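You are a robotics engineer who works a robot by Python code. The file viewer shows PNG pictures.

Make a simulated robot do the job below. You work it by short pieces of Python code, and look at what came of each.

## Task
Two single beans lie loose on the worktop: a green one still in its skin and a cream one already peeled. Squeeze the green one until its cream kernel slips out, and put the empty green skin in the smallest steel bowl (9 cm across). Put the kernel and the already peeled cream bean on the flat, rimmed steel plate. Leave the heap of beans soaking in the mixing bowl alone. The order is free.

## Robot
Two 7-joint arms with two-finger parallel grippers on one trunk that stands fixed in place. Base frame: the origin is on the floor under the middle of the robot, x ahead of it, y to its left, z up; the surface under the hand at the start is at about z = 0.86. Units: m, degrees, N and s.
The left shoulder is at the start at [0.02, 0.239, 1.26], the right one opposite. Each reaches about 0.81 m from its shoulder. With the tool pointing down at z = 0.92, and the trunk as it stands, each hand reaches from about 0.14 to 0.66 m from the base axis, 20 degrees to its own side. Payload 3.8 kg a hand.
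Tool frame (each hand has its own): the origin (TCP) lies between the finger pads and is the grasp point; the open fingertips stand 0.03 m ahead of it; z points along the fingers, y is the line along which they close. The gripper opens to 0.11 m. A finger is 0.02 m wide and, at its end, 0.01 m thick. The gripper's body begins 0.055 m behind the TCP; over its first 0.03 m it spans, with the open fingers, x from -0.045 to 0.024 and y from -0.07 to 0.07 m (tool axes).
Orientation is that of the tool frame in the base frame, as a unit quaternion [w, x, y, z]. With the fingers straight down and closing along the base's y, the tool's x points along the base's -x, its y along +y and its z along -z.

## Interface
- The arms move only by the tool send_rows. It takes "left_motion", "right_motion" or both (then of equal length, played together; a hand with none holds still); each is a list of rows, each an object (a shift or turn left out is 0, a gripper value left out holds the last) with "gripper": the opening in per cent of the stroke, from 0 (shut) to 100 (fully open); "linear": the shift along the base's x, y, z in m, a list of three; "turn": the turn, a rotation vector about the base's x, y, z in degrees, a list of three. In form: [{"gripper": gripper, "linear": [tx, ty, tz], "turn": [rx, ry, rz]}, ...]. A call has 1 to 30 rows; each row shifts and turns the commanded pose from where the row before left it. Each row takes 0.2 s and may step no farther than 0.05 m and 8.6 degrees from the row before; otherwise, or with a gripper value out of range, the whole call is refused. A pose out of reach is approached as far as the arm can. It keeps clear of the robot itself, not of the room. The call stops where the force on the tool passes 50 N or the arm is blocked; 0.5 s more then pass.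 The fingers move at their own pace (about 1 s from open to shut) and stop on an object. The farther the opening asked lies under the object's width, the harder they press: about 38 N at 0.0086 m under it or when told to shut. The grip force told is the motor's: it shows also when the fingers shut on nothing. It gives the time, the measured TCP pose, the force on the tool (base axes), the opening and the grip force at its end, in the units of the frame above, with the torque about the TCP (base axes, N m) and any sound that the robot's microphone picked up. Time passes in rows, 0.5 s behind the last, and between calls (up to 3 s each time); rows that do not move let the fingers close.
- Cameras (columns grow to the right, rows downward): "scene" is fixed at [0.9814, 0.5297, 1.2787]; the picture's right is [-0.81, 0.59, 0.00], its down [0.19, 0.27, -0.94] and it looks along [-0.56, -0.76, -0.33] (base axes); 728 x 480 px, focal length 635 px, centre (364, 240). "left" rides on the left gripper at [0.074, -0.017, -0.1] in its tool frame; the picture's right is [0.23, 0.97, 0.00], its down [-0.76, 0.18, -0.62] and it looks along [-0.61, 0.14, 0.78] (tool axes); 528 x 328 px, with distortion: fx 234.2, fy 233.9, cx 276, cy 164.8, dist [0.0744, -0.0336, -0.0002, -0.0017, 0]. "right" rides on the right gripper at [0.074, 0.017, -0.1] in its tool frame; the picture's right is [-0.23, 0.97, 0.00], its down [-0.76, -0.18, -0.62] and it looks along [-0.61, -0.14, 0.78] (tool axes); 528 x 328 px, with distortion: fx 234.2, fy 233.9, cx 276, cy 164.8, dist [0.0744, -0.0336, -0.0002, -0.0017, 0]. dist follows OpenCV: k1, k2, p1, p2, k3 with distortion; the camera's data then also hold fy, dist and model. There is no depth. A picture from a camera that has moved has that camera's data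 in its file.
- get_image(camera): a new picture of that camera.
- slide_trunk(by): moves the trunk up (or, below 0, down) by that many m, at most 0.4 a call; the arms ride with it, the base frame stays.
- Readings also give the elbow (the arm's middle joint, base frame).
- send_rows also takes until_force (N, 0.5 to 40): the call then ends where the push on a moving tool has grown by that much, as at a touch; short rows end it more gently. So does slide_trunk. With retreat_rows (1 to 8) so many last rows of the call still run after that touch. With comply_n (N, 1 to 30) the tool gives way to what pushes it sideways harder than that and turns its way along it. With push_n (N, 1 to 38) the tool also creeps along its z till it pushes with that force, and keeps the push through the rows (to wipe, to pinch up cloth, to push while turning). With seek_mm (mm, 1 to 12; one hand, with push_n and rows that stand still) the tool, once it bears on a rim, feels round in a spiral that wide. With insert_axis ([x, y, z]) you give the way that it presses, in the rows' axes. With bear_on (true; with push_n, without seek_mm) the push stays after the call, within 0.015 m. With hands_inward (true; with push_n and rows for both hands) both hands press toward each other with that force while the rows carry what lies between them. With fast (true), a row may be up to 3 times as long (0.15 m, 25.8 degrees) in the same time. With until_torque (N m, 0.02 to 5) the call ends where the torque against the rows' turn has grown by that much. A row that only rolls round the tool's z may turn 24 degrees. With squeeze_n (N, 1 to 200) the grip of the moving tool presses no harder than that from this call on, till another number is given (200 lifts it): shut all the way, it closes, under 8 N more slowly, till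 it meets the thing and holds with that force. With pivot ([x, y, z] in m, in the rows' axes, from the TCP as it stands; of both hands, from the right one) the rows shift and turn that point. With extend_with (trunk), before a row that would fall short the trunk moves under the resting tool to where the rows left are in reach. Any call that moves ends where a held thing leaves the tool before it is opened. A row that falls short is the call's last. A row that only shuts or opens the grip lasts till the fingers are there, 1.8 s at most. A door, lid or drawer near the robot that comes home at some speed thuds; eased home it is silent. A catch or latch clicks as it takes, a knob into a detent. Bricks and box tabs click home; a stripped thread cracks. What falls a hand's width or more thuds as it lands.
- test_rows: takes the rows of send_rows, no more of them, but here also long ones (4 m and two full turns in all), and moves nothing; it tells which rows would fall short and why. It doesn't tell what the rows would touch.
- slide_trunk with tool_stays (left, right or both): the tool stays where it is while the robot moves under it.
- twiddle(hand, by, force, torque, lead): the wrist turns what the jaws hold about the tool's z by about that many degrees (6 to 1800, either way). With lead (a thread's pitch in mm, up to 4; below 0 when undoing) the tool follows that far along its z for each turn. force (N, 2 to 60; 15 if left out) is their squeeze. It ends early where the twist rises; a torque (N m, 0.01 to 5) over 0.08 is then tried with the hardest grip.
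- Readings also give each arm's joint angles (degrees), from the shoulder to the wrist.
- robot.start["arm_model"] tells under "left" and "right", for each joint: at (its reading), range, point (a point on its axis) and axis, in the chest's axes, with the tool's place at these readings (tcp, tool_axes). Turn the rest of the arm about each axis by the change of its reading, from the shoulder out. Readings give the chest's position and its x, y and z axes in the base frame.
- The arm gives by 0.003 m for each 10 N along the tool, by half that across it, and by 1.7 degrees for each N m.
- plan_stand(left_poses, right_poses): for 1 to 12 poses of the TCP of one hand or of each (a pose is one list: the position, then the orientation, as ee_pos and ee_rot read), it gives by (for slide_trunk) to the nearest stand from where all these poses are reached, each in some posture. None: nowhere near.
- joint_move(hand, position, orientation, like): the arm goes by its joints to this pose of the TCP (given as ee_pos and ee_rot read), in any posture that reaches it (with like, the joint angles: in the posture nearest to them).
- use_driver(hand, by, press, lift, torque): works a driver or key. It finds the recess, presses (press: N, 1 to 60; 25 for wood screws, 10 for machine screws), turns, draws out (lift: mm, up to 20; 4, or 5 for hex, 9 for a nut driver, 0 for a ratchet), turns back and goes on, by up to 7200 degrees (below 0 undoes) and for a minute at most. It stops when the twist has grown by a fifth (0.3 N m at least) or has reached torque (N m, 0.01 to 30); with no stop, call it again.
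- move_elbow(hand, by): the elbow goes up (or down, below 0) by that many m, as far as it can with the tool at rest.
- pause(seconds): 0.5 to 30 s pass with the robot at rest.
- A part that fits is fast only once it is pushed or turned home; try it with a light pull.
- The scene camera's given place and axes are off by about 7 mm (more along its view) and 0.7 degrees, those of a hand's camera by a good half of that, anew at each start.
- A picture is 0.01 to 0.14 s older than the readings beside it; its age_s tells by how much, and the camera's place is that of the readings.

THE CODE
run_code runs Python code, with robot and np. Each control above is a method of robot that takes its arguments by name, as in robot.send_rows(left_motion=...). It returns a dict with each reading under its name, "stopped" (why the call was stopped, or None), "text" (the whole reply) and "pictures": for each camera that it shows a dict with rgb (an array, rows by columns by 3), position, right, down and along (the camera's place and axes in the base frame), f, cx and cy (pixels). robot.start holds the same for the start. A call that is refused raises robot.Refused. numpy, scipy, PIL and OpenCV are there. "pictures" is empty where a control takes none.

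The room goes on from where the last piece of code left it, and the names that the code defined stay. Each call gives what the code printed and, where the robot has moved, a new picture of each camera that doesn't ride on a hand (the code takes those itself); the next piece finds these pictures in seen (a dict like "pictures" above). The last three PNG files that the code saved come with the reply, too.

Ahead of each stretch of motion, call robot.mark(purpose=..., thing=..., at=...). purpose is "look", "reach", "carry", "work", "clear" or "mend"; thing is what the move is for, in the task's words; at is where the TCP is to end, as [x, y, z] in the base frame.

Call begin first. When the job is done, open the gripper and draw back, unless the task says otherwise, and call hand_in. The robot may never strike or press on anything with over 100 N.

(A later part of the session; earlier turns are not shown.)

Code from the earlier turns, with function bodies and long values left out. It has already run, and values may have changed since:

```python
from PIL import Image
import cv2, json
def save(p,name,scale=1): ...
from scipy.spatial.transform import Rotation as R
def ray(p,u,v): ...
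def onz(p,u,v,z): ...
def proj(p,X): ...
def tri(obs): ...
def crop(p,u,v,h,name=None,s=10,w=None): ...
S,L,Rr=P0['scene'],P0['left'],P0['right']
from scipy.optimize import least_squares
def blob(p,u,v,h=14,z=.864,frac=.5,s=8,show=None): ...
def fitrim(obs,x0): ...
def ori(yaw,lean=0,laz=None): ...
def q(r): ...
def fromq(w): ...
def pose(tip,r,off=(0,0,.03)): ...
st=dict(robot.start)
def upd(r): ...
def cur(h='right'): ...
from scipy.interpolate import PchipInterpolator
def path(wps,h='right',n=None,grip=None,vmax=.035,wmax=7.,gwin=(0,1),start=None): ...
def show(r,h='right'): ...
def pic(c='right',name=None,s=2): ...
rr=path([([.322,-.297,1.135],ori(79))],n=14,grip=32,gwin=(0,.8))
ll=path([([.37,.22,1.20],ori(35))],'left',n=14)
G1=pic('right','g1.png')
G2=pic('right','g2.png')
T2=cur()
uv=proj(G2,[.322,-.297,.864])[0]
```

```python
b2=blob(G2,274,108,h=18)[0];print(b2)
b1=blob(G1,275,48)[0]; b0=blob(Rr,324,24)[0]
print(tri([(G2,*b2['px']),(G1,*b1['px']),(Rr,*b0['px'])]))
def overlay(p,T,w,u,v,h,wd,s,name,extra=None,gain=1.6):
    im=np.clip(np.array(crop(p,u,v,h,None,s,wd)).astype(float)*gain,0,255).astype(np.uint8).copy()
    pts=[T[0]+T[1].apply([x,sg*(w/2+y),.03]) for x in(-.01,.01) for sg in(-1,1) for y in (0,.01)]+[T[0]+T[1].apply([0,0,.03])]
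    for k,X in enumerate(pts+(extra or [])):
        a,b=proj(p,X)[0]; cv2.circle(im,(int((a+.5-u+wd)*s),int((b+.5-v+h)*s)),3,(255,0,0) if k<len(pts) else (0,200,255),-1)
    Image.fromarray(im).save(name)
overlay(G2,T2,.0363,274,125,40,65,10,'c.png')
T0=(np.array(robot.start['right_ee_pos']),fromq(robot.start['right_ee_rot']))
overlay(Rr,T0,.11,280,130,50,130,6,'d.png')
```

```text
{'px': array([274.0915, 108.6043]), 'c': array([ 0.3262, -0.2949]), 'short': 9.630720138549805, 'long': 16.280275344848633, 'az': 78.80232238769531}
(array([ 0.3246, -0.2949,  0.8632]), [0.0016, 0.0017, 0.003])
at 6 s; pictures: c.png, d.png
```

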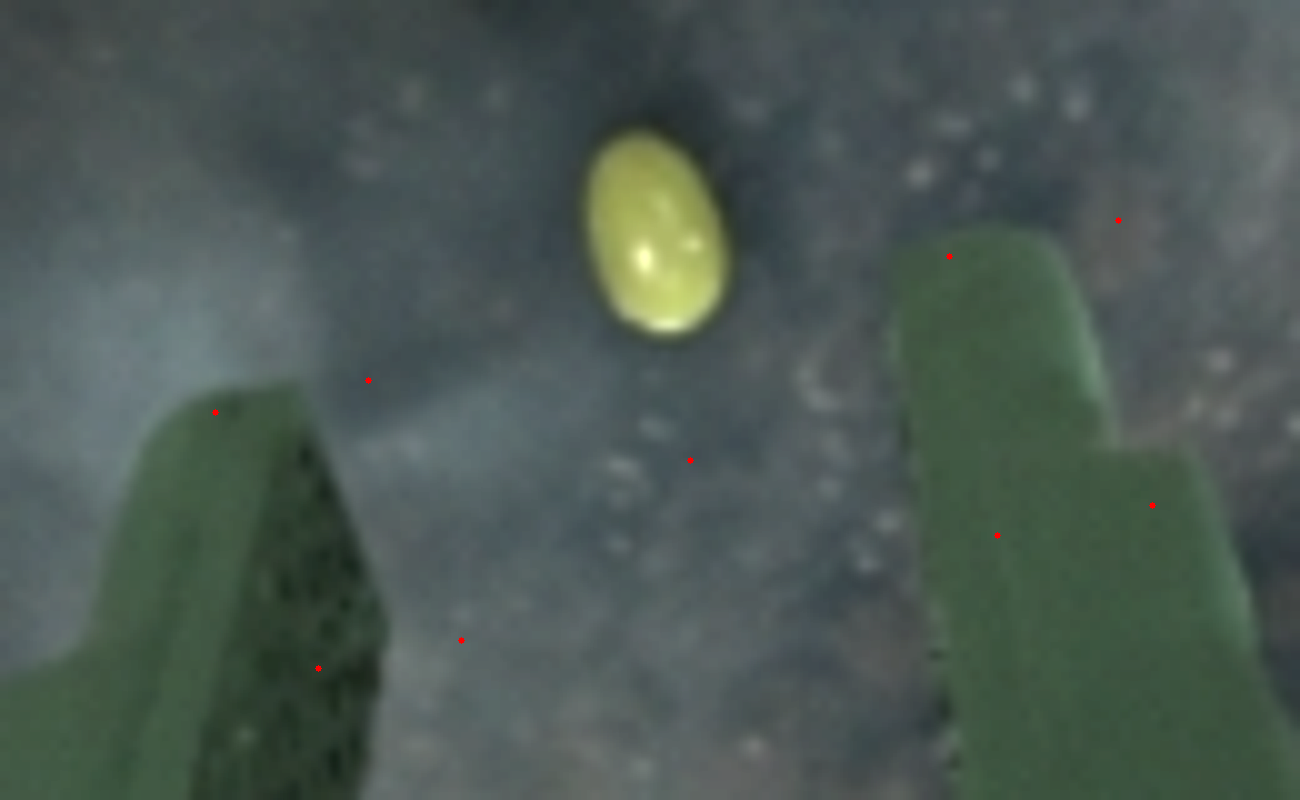

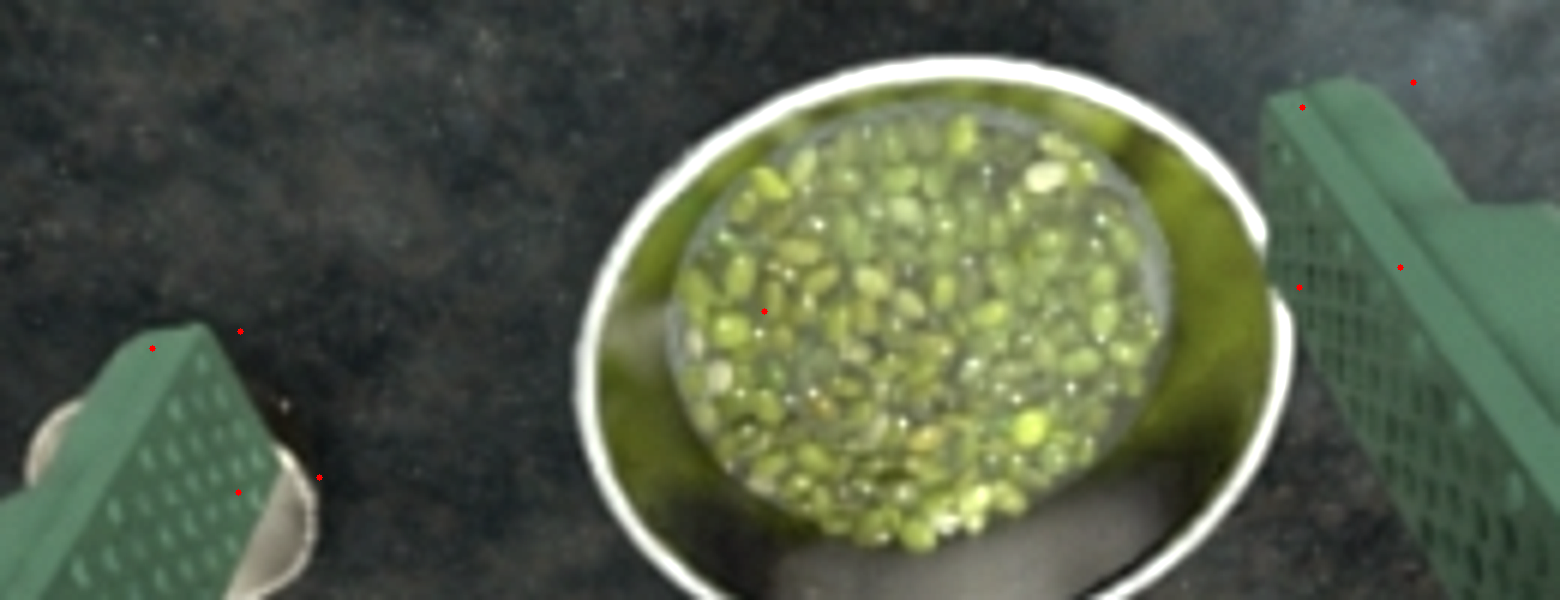

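```python
def corr(p,x):
    M=np.stack([p['right'],p['down'],p['along']],1); M2=M@R.from_rotvec(x[3:6]).as_matrix()
    o=dict(p); o['position']=p['position']+M@x[:3]; o['right'],o['down'],o['along']=M2.T; return o
def ortho(p,c,half,res,z):
    n=int(2*half/res); g=(np.arange(n)-n/2)*res
    X,Y=np.meshgrid(c[0]+g,c[1]-g); uv=proj(p,np.stack([X.ravel(),Y.ravel(),np.full(n*n,z)],1)).astype(np.float32).reshape(n,n,2)
    return cv2.remap(p['rgb'],uv[...,0],uv[...,1],cv2.INTER_CUBIC),uv
fing=[(G2,T2,[.01,-.01815,.03],(238.5,122.5)),(G2,T2,[-.01,-.01815,.03],(247.5,147.5)),(G2,T2,[.01,.01815,.03],(297.3,109.2)),
(Rr,T0,[.01,-.055,.03],(183.2,133.2)),(Rr,T0,[-.01,-.055,.03],(196.7,157)),(Rr,T0,[.01,.055,.03],(360,95.7)),(Rr,T0,[-.01,.055,.03],(360.7,125.3))]
def matches(pa,pb,c,half,z=.86,res=.001,hw=14,sr=8,thr=.72):
    A,ua=ortho(pa,c,half,res,z);B,ub=ortho(pb,c,half,res,z)
    def hp(I):
        g=I.astype(np.float32).mean(2);return cv2.GaussianBlur(g,(0,0),1.1)-cv2.GaussianBlur(g,(0,0),5)
    def ok(I):
        I=I.astype(int);return (I.max(2)<120)&(I.sum(2)>15)&((I[...,1]-(I[...,0]+I[...,2])/2)<9)
    a,b=hp(A),hp(B);m=cv2.erode((ok(A)&ok(B)).astype(np.uint8),np.ones((7,7)));out=[]
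    for i in range(hw+sr,len(a)-hw-sr,16):
        for j in range(hw+sr,len(a)-hw-sr,16):
            if m[i-hw:i+hw,j-hw:j+hw].mean()<.999: continue
            r=cv2.matchTemplate(b[i-hw-sr:i+hw+sr+1,j-hw-sr:j+hw+sr+1],a[i-hw:i+hw+1,j-hw:j+hw+1],cv2.TM_CCOEFF_NORMED)
            _,mx,_,(x,y)=cv2.minMaxLoc(r)
            if mx<thr or not(0<x<2*sr and 0<y<2*sr): continue
            dx=(r[y,x-1]-r[y,x+1])/2/(r[y,x-1]+r[y,x+1]-2*mx);dy=(r[y-1,x]-r[y+1,x])/2/(r[y-1,x]+r[y+1,x]-2*mx)
            jj,ii=j+x+dx-sr,i+y+dy-sr
            out.append((ua[i,j],[cv2.getRectSubPix(ub[...,k].copy(),(1,1),(float(jj),float(ii)))[0,0] for k in(0,1)]))
    return np.array(out,float)
MM=[(a,b,matches(a,b,[.30,-.32],.14)) for a,b in[(G1,G2),(Rr,G1),(Rr,G2)]]
print([len(m[2]) for m in MM])
def onzs(p,uv,z):
    K=np.array([[p['f'],0,p['cx']],[0,p['fy'],p['cy']],[0,0,1]])
    xy=cv2.undistortPointsIter(np.ascontiguousarray(uv[:,None,:]),K,np.array(p['dist']),None,None,(3,100,1e-9))[:,0]
    d=p['along']+xy[:,:1]*p['right']+xy[:,1:]*p['down'];return p['position']+d*(z-p['position'][2])/d[:,2:]
def f(x):
    r=[x[:3]/.004,x[3:6]/np.radians(.4)]
    for p,T,l,uv in fing: r.append((proj(corr(p,x),T[0]+T[1].apply(l))[0]-uv)/.7)
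    for p,b in[(Rr,b0),(G1,b1),(G2,b2)]: r.append((proj(corr(p,x),x[6:9])[0]-b['px'])/.4)
    for a,b,m in MM:
        if len(m): r.append(((proj(corr(b,x),onzs(corr(a,x),m[:,0],x[9]))-m[:,1])/1.).ravel())
    return np.concatenate(r)
sol=least_squares(f,np.r_[np.zeros(6),.322,-.297,.864,.86],loss='soft_l1',x_scale=.01);CX=sol.x
print(CX[:3],np.degrees(CX[3:6]),CX[6:],sol.fun[:26].round(1),sol.fun[26:].std())
```

```text
[28, 42, 12]
[ 0.0052  0.0011 -0.0019] [ 0.0464 -0.2224 -0.0403] [ 0.3225 -0.2922  0.8624  0.8578] [ 1.3  0.3 -0.5  0.1 -0.6 -0.1 -0.1 -1.3  0.9 -0.2 -2.6  0.2  0.6  0.5
  0.7  1.  -3.9  1.5 -4.3  1.7 -0.1  0.1 -0.3  0.1  0.2 -0. ] 0.2667445621826469
at 6 s; pictures: none, as the robot has not moved
```

```python
def f2(x):
    r=[x[:3]/.004,x[3:6]/np.radians(.4)]
    for p,T,l,uv in fing: r.append((proj(corr(p,x),T[0]+T[1].apply([l[0],l[1]+np.sign(l[1])*x[10],l[2]]))[0]-uv)/.7)
    for p,b in[(Rr,b0),(G1,b1),(G2,b2)]: r.append((proj(corr(p,x),x[6:9])[0]-b['px'])/.4)
    for a,b,m in MM: r.append(((proj(corr(b,x),onzs(corr(a,x),m[:,0],x[9]))-m[:,1])/1.).ravel())
    return np.concatenate(r)
sol=least_squares(f2,np.r_[CX,0],x_scale=.01);CX=sol.x
print(CX[:3],np.degrees(CX[3:6]),CX[6:],sol.fun[:26].round(1))
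gb=CX[6:9].copy()
assert np.linalg.norm(gb[:2]-[.3225,-.2922])<.002
robot.mark(purpose='reach',thing='green bean',at=[float(gb[0]),float(gb[1]),.889])
show(robot.send_rows(right_motion=path([([gb[0],gb[1],.912],ori(79)),([gb[0],gb[1],.894],ori(79))],n=6,grip=20)))
G3=corr(pic('right'),CX);T3=cur()
overlay(G3,T3,st['right_width'],274,125,40,65,10,'c.png',[gb])
```

```text
[ 0.0051  0.0013 -0.0031] [-0.0184 -0.3651  0.1594] [ 0.3229 -0.2924  0.8627  0.8583  0.0012] [ 1.3  0.3 -0.8 -0.  -0.9  0.4 -1.5 -0.9 -0.2 -0.2  0.8 -0.7  0.1  1.1
  0.3  1.1 -0.8  0.2 -1.4  0.3 -0.   0.2 -0.4  0.1  0.3 -0. ]
stopped None t 8.1 {'ee_pos': [0.3235, -0.2927, 0.8934], 'ee_rot': [-0.001, -0.636, 0.772, 0.002], 'force': [0.7, -1.1, 0.6], 'wrist_torque': [0.03, -0.02, 0.01], 'width': 0.0205, 'grip_force': 0.0, 'joint angles': [-34.2, 122.6, 28.8, 131.4, 105.0, -65.7, -23.5], 'elbow': [0.1464, -0.505, 1.2002], "joints allow a turn about the tool's z of": [210.0, -150.0]}
trunk travel left (down, up) [-0.157, 0.413]
at 8 s; pictures: scene, c.png
```

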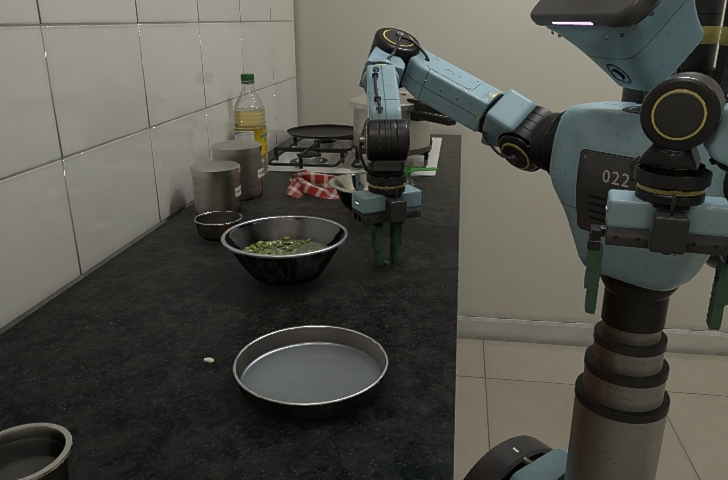

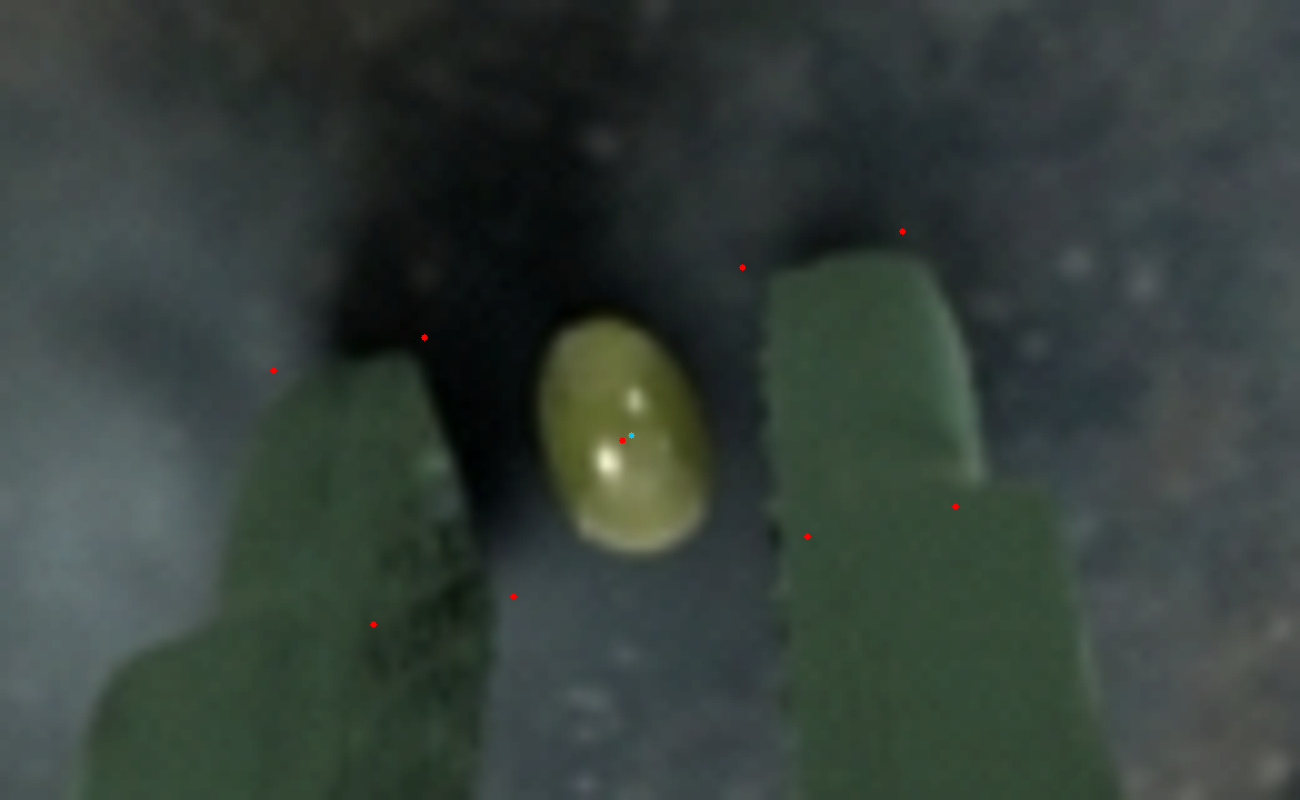

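```python
r=robot.send_rows(right_motion=[{'linear':[0,0,-.0009]}]*9,until_force=2.5)
show(r)
G4=corr(pic('right'),CX);T4=cur()
overlay(G4,T4,st['right_width'],274,125,40,65,10,'c.png',[gb])
```

```text
stopped stopped in row 7 (right hand): the force on the tool changed by as much as was asked; the commanded pose now lies on the row's line, as far along as the tool got t 10.0 {'ee_pos': [0.3234, -0.2921, 0.8893], 'ee_rot': [-0.001, -0.636, 0.772, 0.002], 'force': [-0.2, -0.3, -0.3], 'wrist_torque': [-0.03, 0.03, -0.02], 'width': 0.0208, 'grip_force': 0.2, 'joint angles': [-34.6, 122.7, 28.6, 131.4, 104.5, -65.2, -23.3], 'elbow': [0.1474, -0.5032, 1.1961], "joints allow a turn about the tool's z of": [210.0, -150.0]}
trunk travel left (down, up) [-0.157, 0.413]
stopped in row 7 (right hand) the force on the tool changed by as much as was asked; the commanded pose now lies on the row's line, as far along as the tool got
at 10 s; pictures: scene, c.png
```

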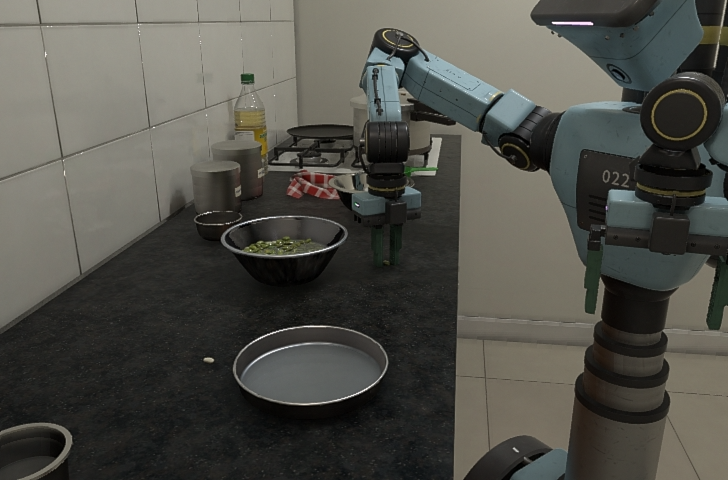

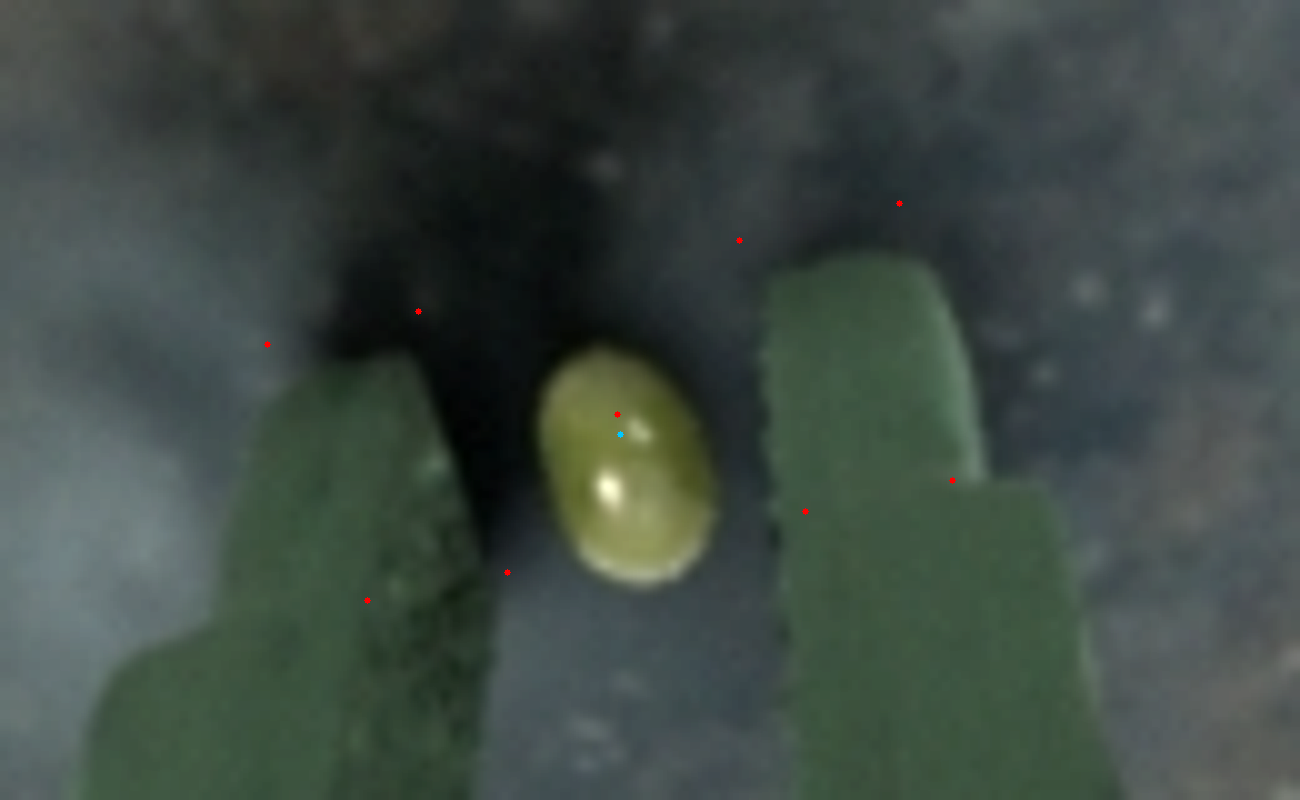

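```python
print(G3['position'],G4['position'],G4['age_s'])
r=robot.send_rows(right_motion=[{'gripper':0}]+[{}]*2,squeeze_n=2)
show(r)
G5=corr(pic('right'),CX);T5=cur();print(G5['position'])
overlay(G5,T5,st['right_width'],274,125,40,65,10,'c.png',[gb])
```

```text
[ 0.2887 -0.3613  0.9973] [ 0.2886 -0.3593  0.9946] 0.126
stopped None t 11.6 {'ee_pos': [0.3237, -0.2916, 0.8893], 'ee_rot': [-0.001, -0.637, 0.771, 0.002], 'force': [0.9, -0.1, 0.6], 'mean force': [0.01, 0.04, -0.02], 'wrist_torque': [-0.01, 0.01, 0.03], 'width': 0.0087, 'grip_force': 2.5, 'joint angles': [-34.7, 122.8, 28.7, 131.4, 104.6, -65.2, -23.5], 'elbow': [0.1483, -0.5019, 1.1981], "joints allow a turn about the tool's z of": [210.0, -150.0]}
trunk travel left (down, up) [-0.157, 0.413]
[ 0.2884 -0.3597  0.9935]
at 12 s; pictures: scene, c.png
```

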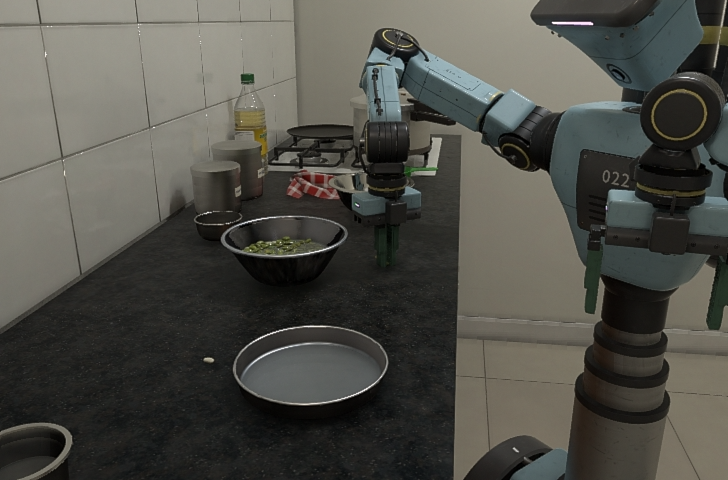

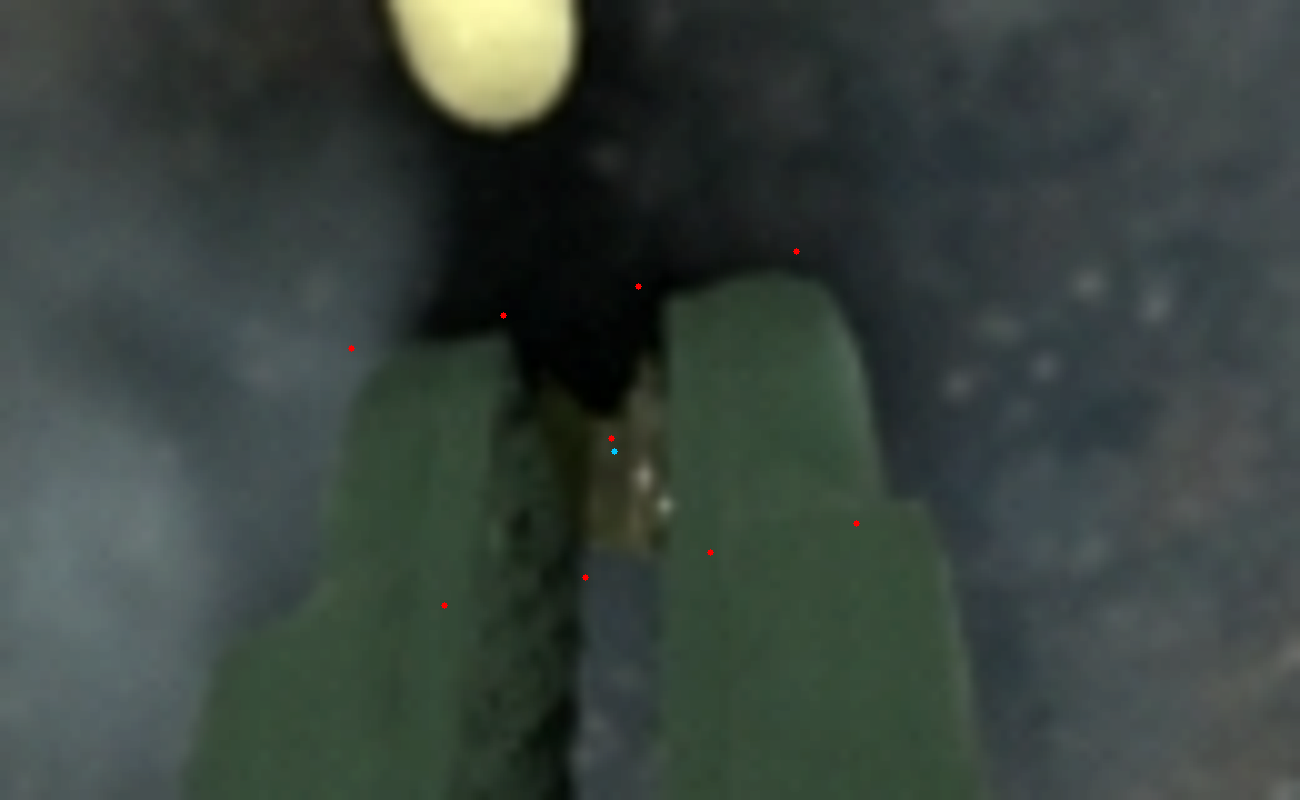

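```python
save(G5,'g5.png',2)
bk,_=blob(G5,256,84,h=20,z=.862);print(bk)
overlay(G5,T5,st['right_width'],268,110,50,50,10,'c.png',gain=2.2)
p,r_=cur()
SB=np.array([.493,-.612])
wp=[([p[0],p[1]-.003,.93],ori(77)),([.335,-.40,.995],ori(50)),([.43,-.56,1.0],ori(5,6,-39)),(np.array(pose([SB[0],SB[1],.945],ori(-15,9,-39))[:3]),ori(-15,9,-39))]
rows=path(wp);print(len(rows),robot.test_rows(right_motion=rows)['text'])
Rc=corr(Rr,CX)
for z in[.9,.905]:
    W2=np.array([onz(Rc,u,v,z)[:2] for u,v in [(154,158),(202.5,166),(162,146.5),(190,180.5),(198,175),(197,154)]]); print(least_squares(lambda x:np.linalg.norm(W2-x[:2],axis=1)-x[2],[.49,-.62,.045]).x)
print('canister',tri([(S,216,166),(Rc,55,168)]), 'wall',onz(S,100,265,.859),onz(S,190,205,.859),onz(S,5,328,.859))
```

```text
{'px': array([255.9942,  82.5097]), 'c': array([ 0.3175, -0.3218]), 'short': 9.857473373413086, 'long': 15.997389793395996, 'az': 79.50810241699219}
19 every row is in reach
[ 0.4953 -0.6156  0.0474]
[ 0.4921 -0.6122  0.0468]
canister (array([ 0.4222, -0.7865,  0.9638]), [0.0068, 0.0068]) wall [ 0.7349 -0.6148  0.859 ] [ 0.4541 -0.8951  0.859 ] [ 0.913  -0.4381  0.859 ]
at 12 s; pictures: scene, g5.png, c.png
```

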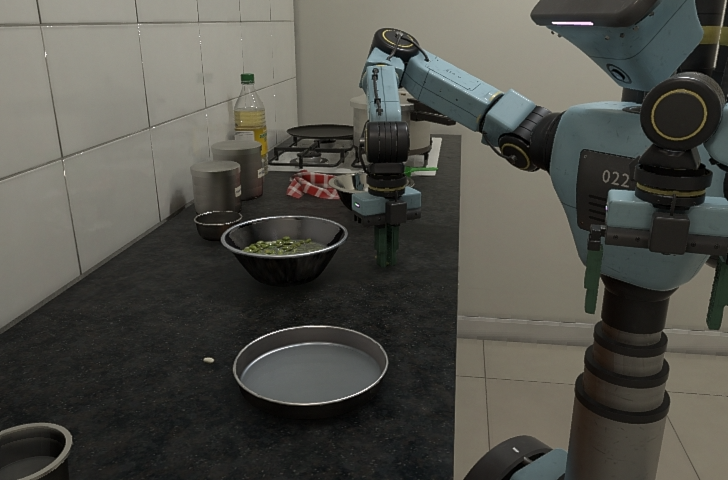

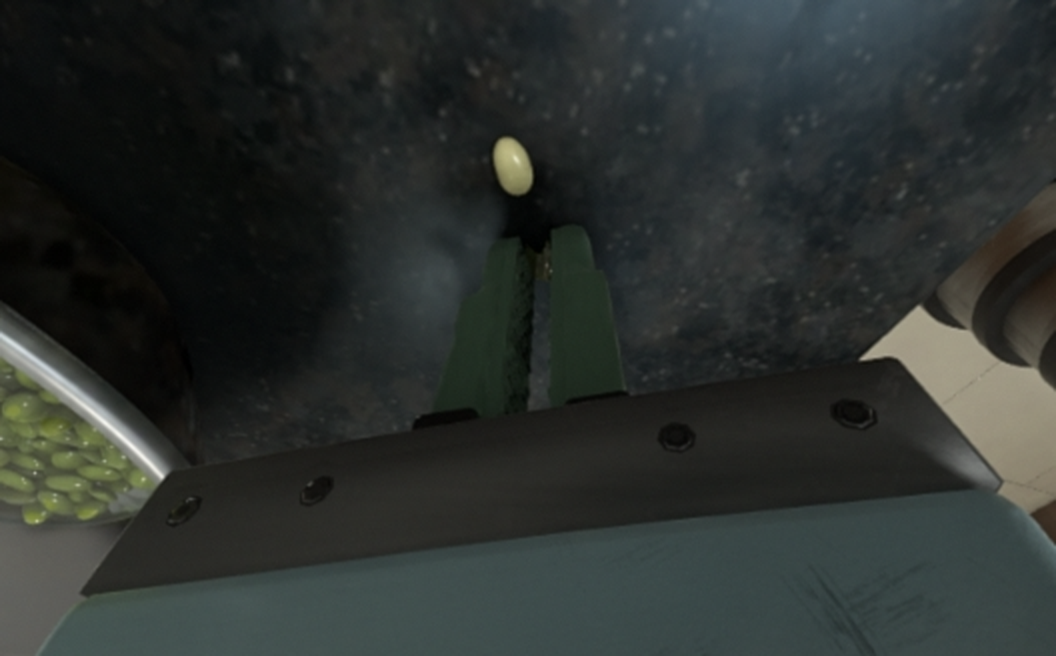

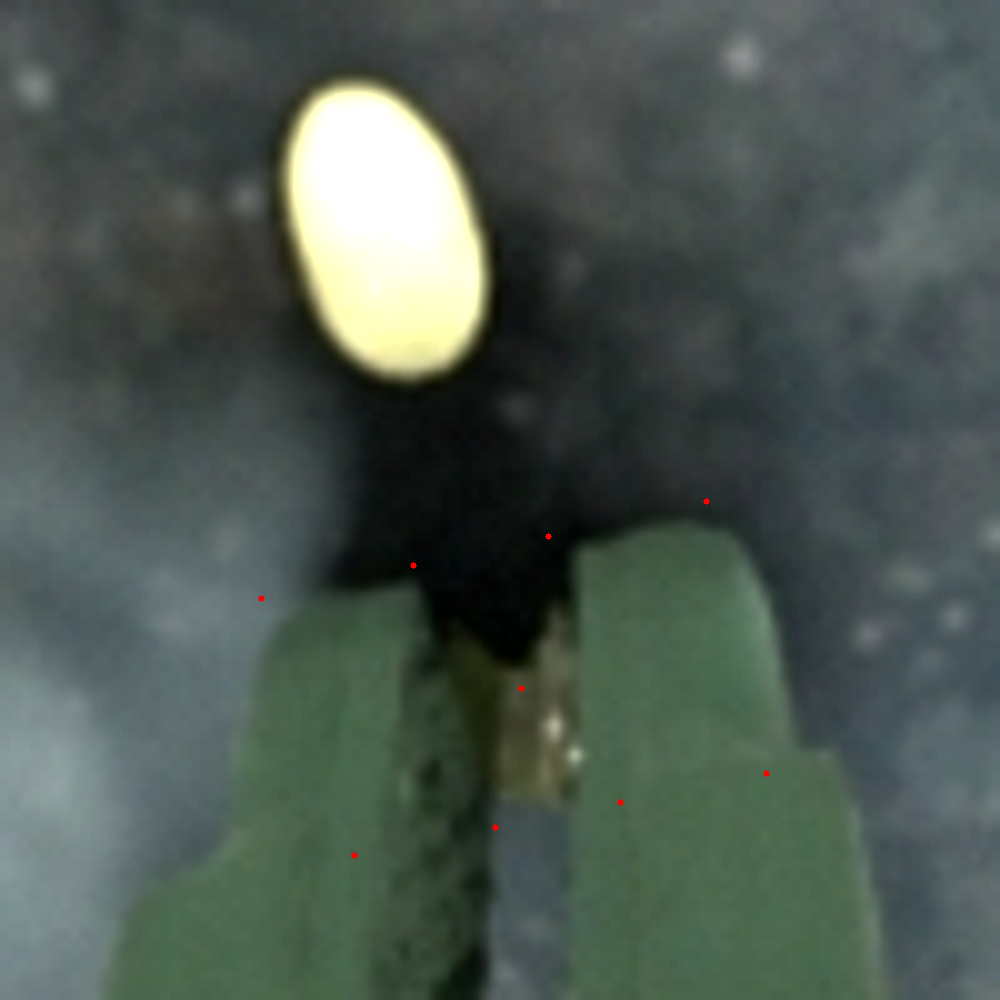

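```python
oS=ori(40,8,-39)
wp=[([p[0],p[1]-.003,.93],ori(78)),([.335,-.40,.99],ori(65)),([.425,-.555,.99],ori(47,5,-39)),(np.array(pose([SB[0],SB[1],.92],oS)[:3]),oS)]
rows=path(wp);t=robot.test_rows(right_motion=rows+[{'linear':[0,0,-.05]}])['text'];print(len(rows),t)
assert t.startswith('every')
robot.mark(purpose='carry',thing='empty green skin to the smallest steel bowl',at=pose([SB[0],SB[1],.868],oS)[:3])
show(robot.send_rows(right_motion=rows))
B1=corr(pic('right','b1.png'),CX);TB1=cur()
overlay(B1,TB1,st['right_width'],268,110,70,80,6,'c.png',[np.array([SB[0]+.046*np.cos(a),SB[1]+.046*np.sin(a),.903]) for a in np.arange(0,6.28,.4)]+[np.array([*SB,.86])],gain=1.2)
```

```text
17 every row is in reach
stopped None t 15.5 {'ee_pos': [0.4888, -0.6097, 0.9488], 'ee_rot': [0.035, -0.341, 0.937, -0.06], 'force': [0.4, -0.2, 0.0], 'wrist_torque': [0.01, -0.01, -0.02], 'width': 0.0087, 'grip_force': 2.9, 'joint angles': [-50.9, 124.7, 29.4, 54.9, 119.2, -74.8, -53.5], 'elbow': [0.188, -0.4974, 1.1609], "joints allow a turn about the tool's z of": [240.0, -120.0]}
trunk travel left (down, up) [-0.157, 0.413]
at 15 s; pictures: scene, b1.png, c.png
```

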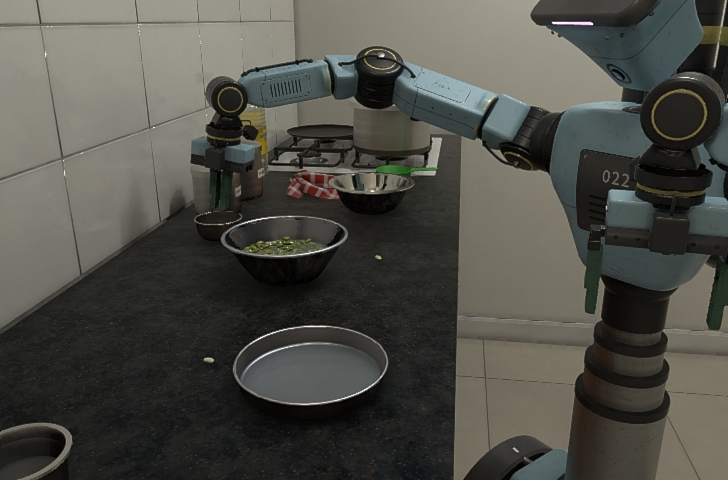

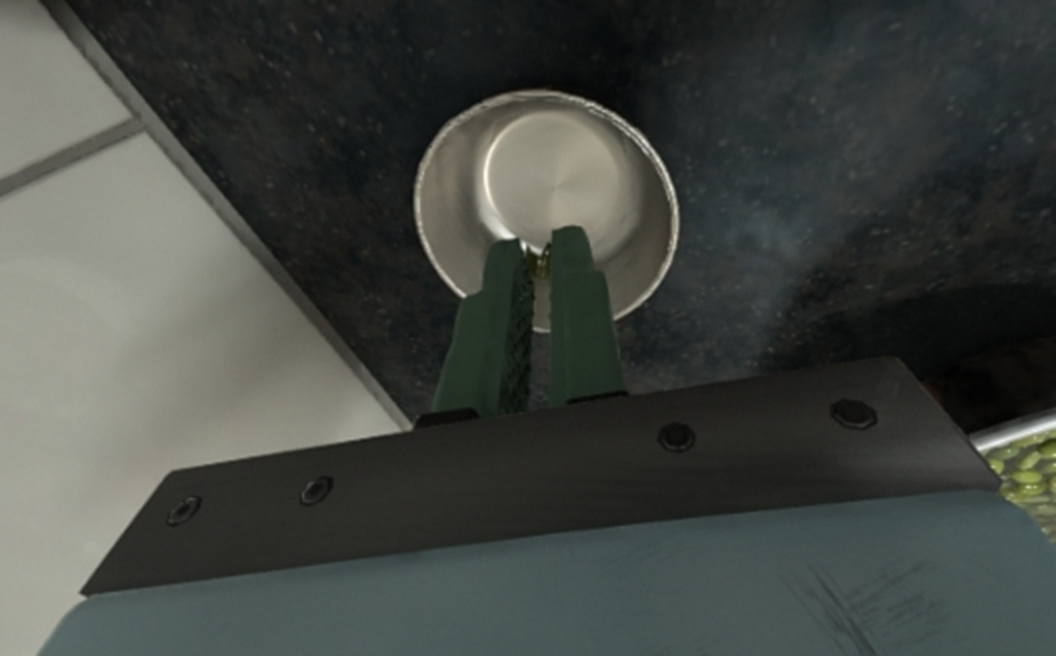

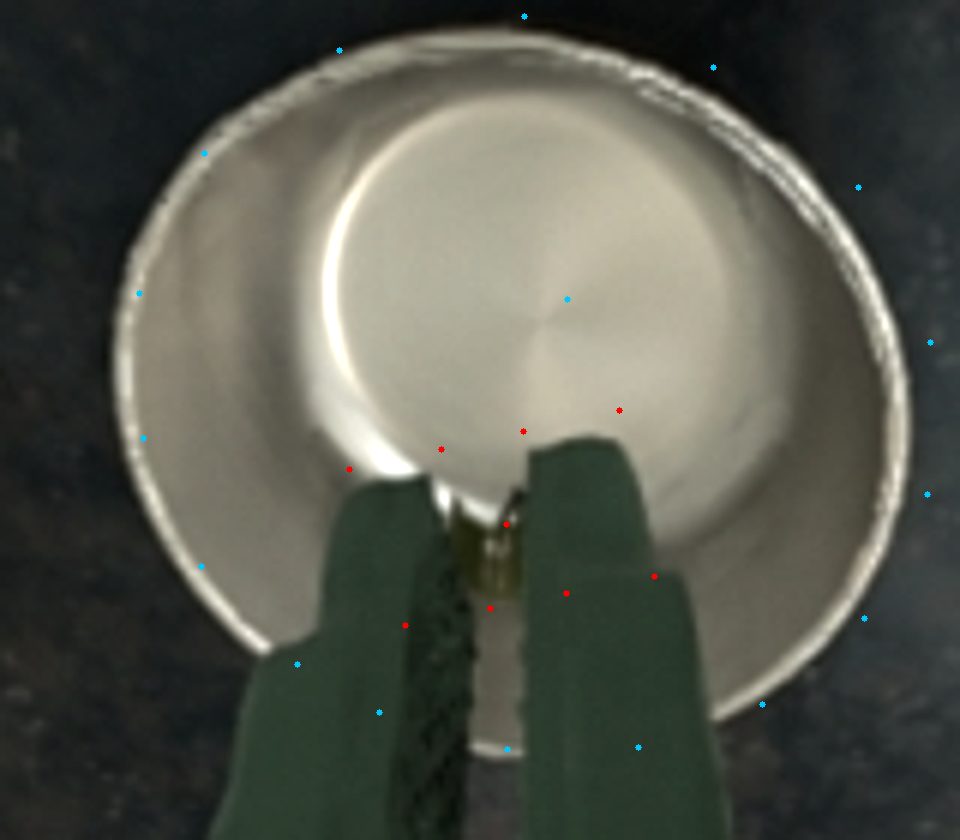

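```python
print(onz(B1,188+543/6-.5,40+320/6-.5,.861))
SB=np.array([.496,-.612])
show(robot.send_rows(right_motion=path([(np.array(pose([*SB,.868],oS)[:3]),oS)],n=5)))
robot.mark(purpose='clear',thing='empty green skin in the smallest steel bowl',at=pose([*SB,.93],oS)[:3])
show(robot.send_rows(right_motion=[{'gripper':20},{}]))
B2=corr(pic('right'),CX);crop(B2,268,130,70,'c.png',6,90)
```

```text
[ 0.4969 -0.6138  0.861 ]
stopped None t 16.8 {'ee_pos': [0.4934, -0.6105, 0.8998], 'ee_rot': [0.035, -0.341, 0.937, -0.06], 'force': [0.0, 0.3, 0.5], 'wrist_torque': [0.01, 0.01, -0.02], 'width': 0.0087, 'grip_force': 3.3, 'joint angles': [-56.8, 123.8, 30.0, 55.9, 119.5, -68.9, -52.9], 'elbow': [0.1936, -0.5003, 1.1469], "joints allow a turn about the tool's z of": [240.0, -120.0]}
trunk travel left (down, up) [-0.157, 0.413]
stopped None t 18.0 {'ee_pos': [0.4937, -0.6104, 0.9001], 'ee_rot': [0.035, -0.341, 0.937, -0.06], 'force': [-1.1, 0.2, 0.8], 'mean force': [0.13, -0.18, 0.26], 'wrist_torque': [-0.01, 0.0, -0.06], 'width': 0.0217, 'grip_force': 0.1, 'joint angles': [-56.8, 123.9, 30.0, 55.8, 119.5, -68.9, -52.9], 'elbow': [0.1936, -0.5003, 1.1469], "joints allow a turn about the tool's z of": [240.0, -120.0]}
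trunk travel left (down, up) [-0.157, 0.413]
at 18 s; pictures: scene, c.png
```

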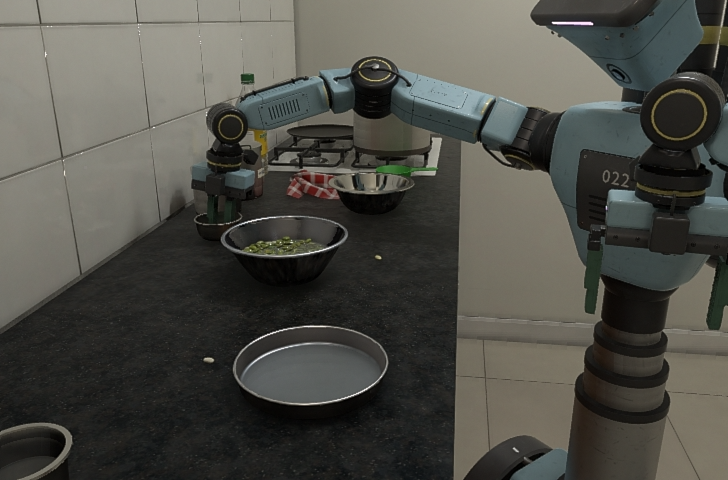

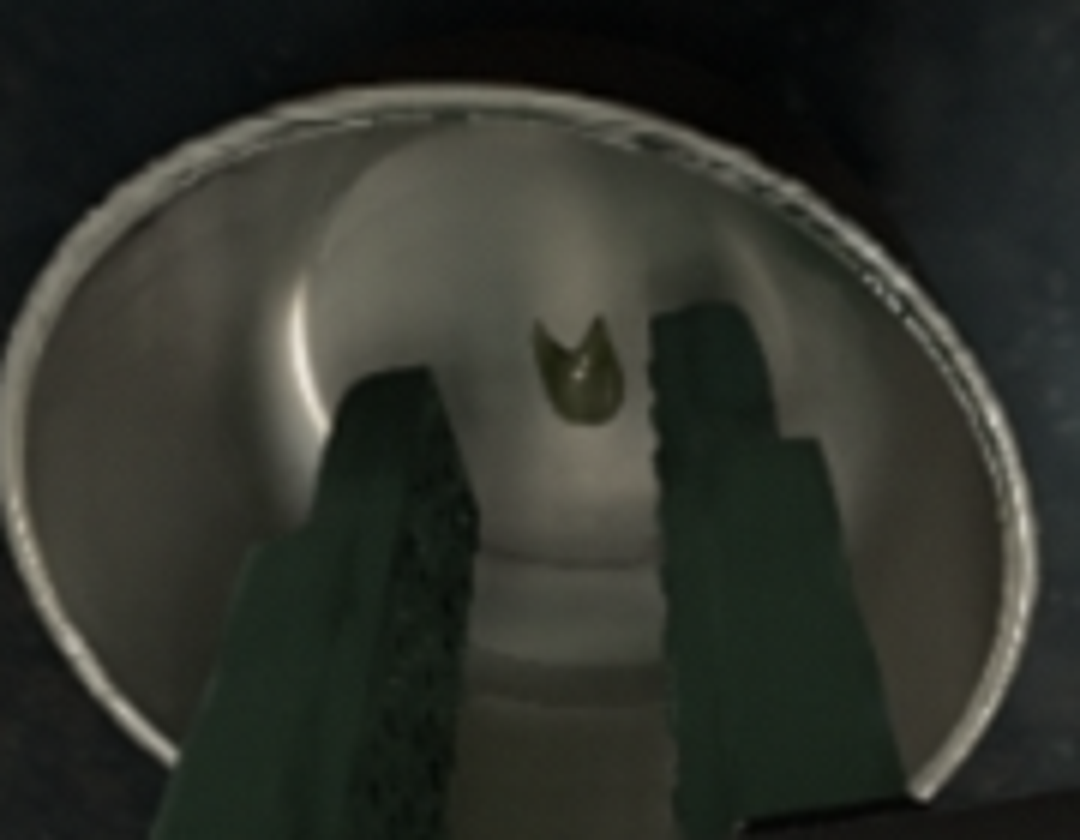

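```python
Sx=seen['scene']
print(blob(Sx,378,257,h=8)[0]['px']-proj(Sx,[.3175,-.3218,.8625])[0], blob(S,386,262,h=8)[0]['px']-proj(S,gb)[0])
p,r_=cur()
kb=np.array([.3175,-.3218,.8625])
wp=[([p[0]-.004,p[1]+.003,.955],oS),([.425,-.555,.99],ori(50,5,-39)),([.33,-.39,.975],ori(72)),([kb[0],kb[1]-.003,.93],ori(79)),([kb[0],kb[1],.903],ori(79))]
rows=path(wp);t=robot.test_rows(right_motion=rows)['text'];print(len(rows),t)
assert t.startswith('every')
robot.mark(purpose='reach',thing='cream kernel',at=[.3175,-.3218,.889])
show(robot.send_rows(right_motion=rows))
K1=corr(pic('right','k1.png'),CX);TK1=cur()
overlay(K1,TK1,st['right_width'],274,125,40,65,10,'c.png',[kb],gain=1.2)
print(blob(K1,*proj(K1,kb)[0],h=16,z=.8625)[0])
```

```text
[-4.2891 -4.4689] [-3.7076 -4.8095]
17 every row is in reach
stopped None t 21.9 {'ee_pos': [0.3166, -0.3207, 0.9037], 'ee_rot': [0.003, -0.635, 0.772, -0.001], 'force': [-0.5, 0.3, -0.6], 'wrist_torque': [0.0, -0.01, 0.01], 'width': 0.0217, 'grip_force': 0.1, 'joint angles': [-27.3, 116.2, 24.2, 131.6, 104.2, -70.5, -28.0], 'elbow': [0.1146, -0.5235, 1.1848], "joints allow a turn about the tool's z of": [210.0, -140.0]}
trunk travel left (down, up) [-0.157, 0.413]
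{'px': array([267.821 , 119.6829]), 'c': array([ 0.3178, -0.3214]), 'short': 9.827156066894531, 'long': 16.974319458007812, 'az': 78.85621643066406}
at 22 s; pictures: scene, k1.png, c.png
```

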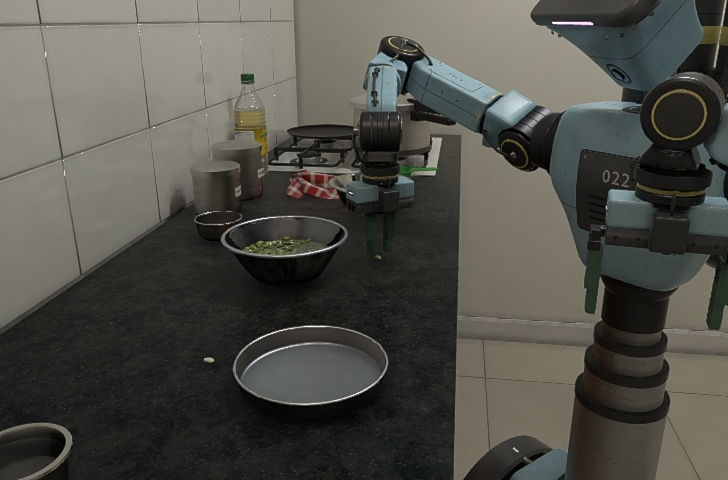

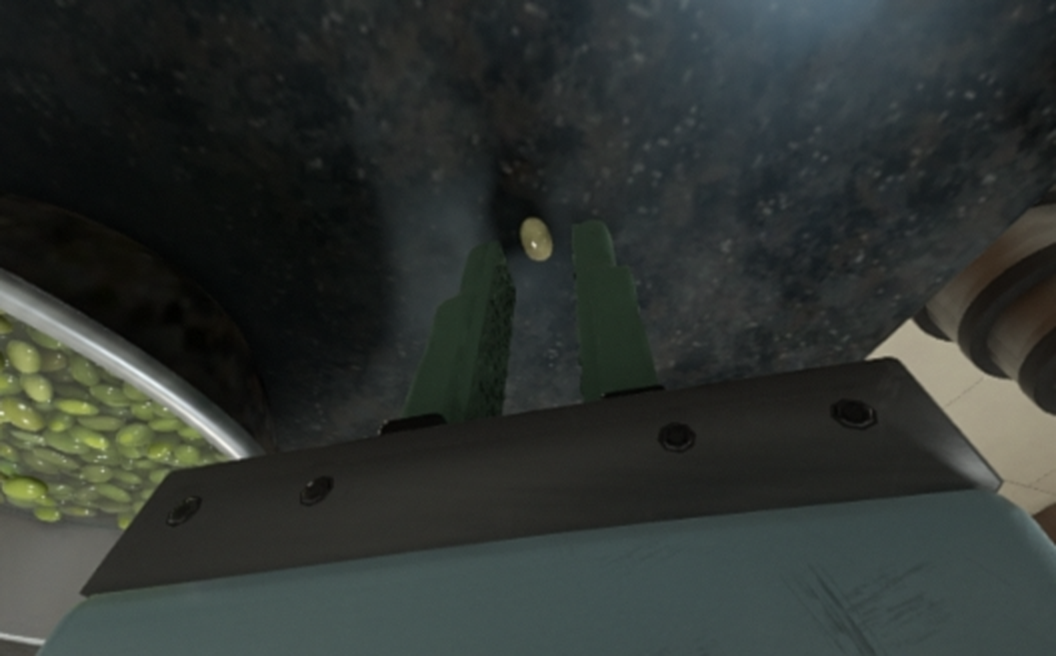

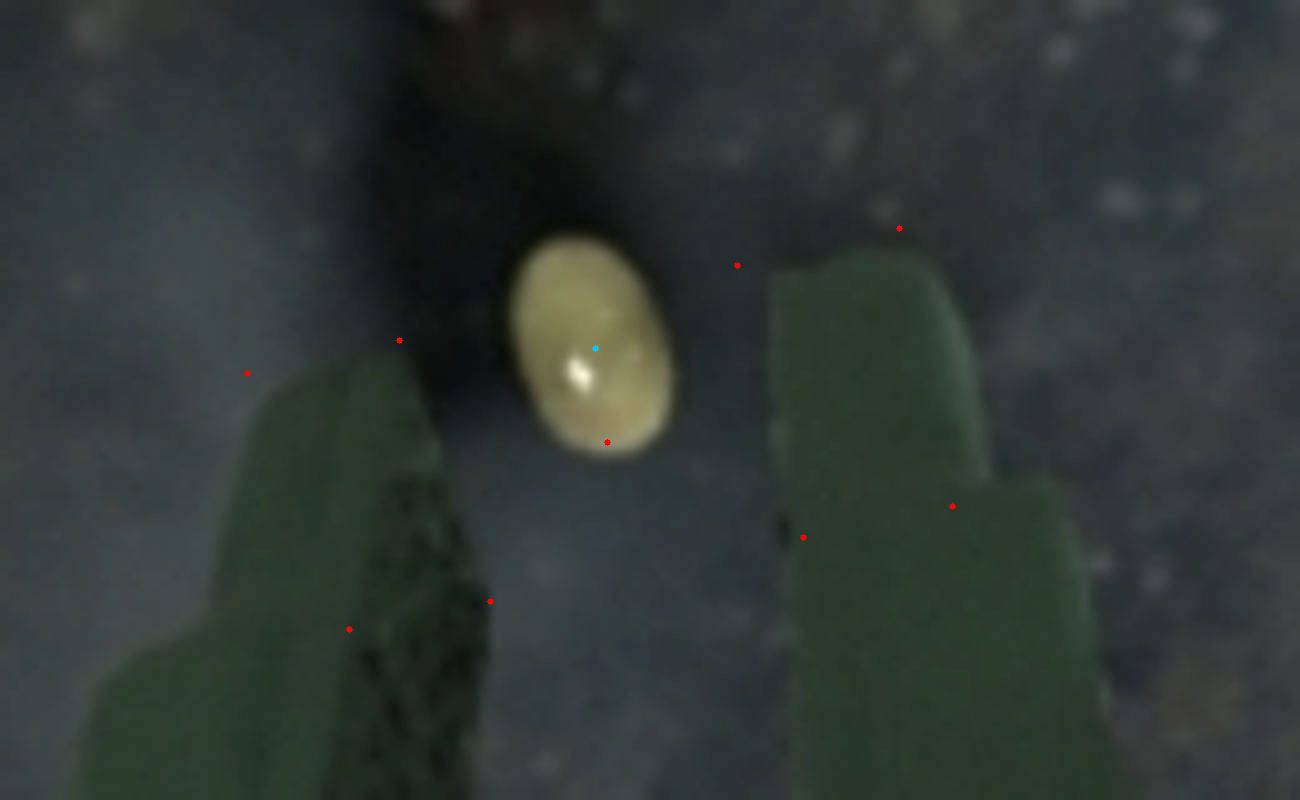

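```python
rows=[{'linear':[.0006,-.0004,-.004]},{'linear':[.0005,-.0003,-.004]},{'linear':[0,0,-.0025]},{'linear':[0,0,-.0015]}]+[{'linear':[0,0,-.0009]}]*6
show(robot.send_rows(right_motion=rows,until_force=2.5))
assert st['right_ee_pos'][2]<.891
show(robot.send_rows(right_motion=[{'gripper':0}]+[{}]*2,squeeze_n=2))
K2=corr(pic('right'),CX);TK2=cur()
overlay(K2,TK2,st['right_width'],274,115,50,65,10,'c.png',[kb],gain=1.4)
```

```text
stopped stopped in row 7 (right hand): the force on the tool changed by as much as was asked; the commanded pose now lies on the row's line, as far along as the tool got t 23.8 {'ee_pos': [0.3185, -0.3197, 0.8905], 'ee_rot': [0.003, -0.635, 0.772, -0.001], 'force': [0.0, 0.0, 0.4], 'wrist_torque': [0.0, 0.02, 0.01], 'width': 0.0217, 'grip_force': 0.1, 'joint angles': [-29.4, 116.6, 23.7, 131.5, 102.3, -68.4, -27.5], 'elbow': [0.1188, -0.5211, 1.1806], "joints allow a turn about the tool's z of": [210.0, -140.0]}
trunk travel left (down, up) [-0.157, 0.413]
stopped in row 7 (right hand) the force on the tool changed by as much as was asked; the commanded pose now lies on the row's line, as far along as the tool got
stopped None t 25.5 {'ee_pos': [0.3184, -0.3197, 0.8905], 'ee_rot': [0.003, -0.635, 0.772, -0.001], 'force': [0.4, 0.3, -0.2], 'mean force': [-0.04, 0.08, 0.11], 'wrist_torque': [0.02, -0.01, 0.02], 'width': 0.0085, 'grip_force': 18.5, 'joint angles': [-29.4, 116.6, 23.7, 131.5, 102.3, -68.4, -27.5], 'elbow': [0.1188, -0.5211, 1.1806], "joints allow a turn about the tool's z of": [210.0, -140.0]}
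trunk travel left (down, up) [-0.157, 0.413]
at 26 s; pictures: scene, c.png
```

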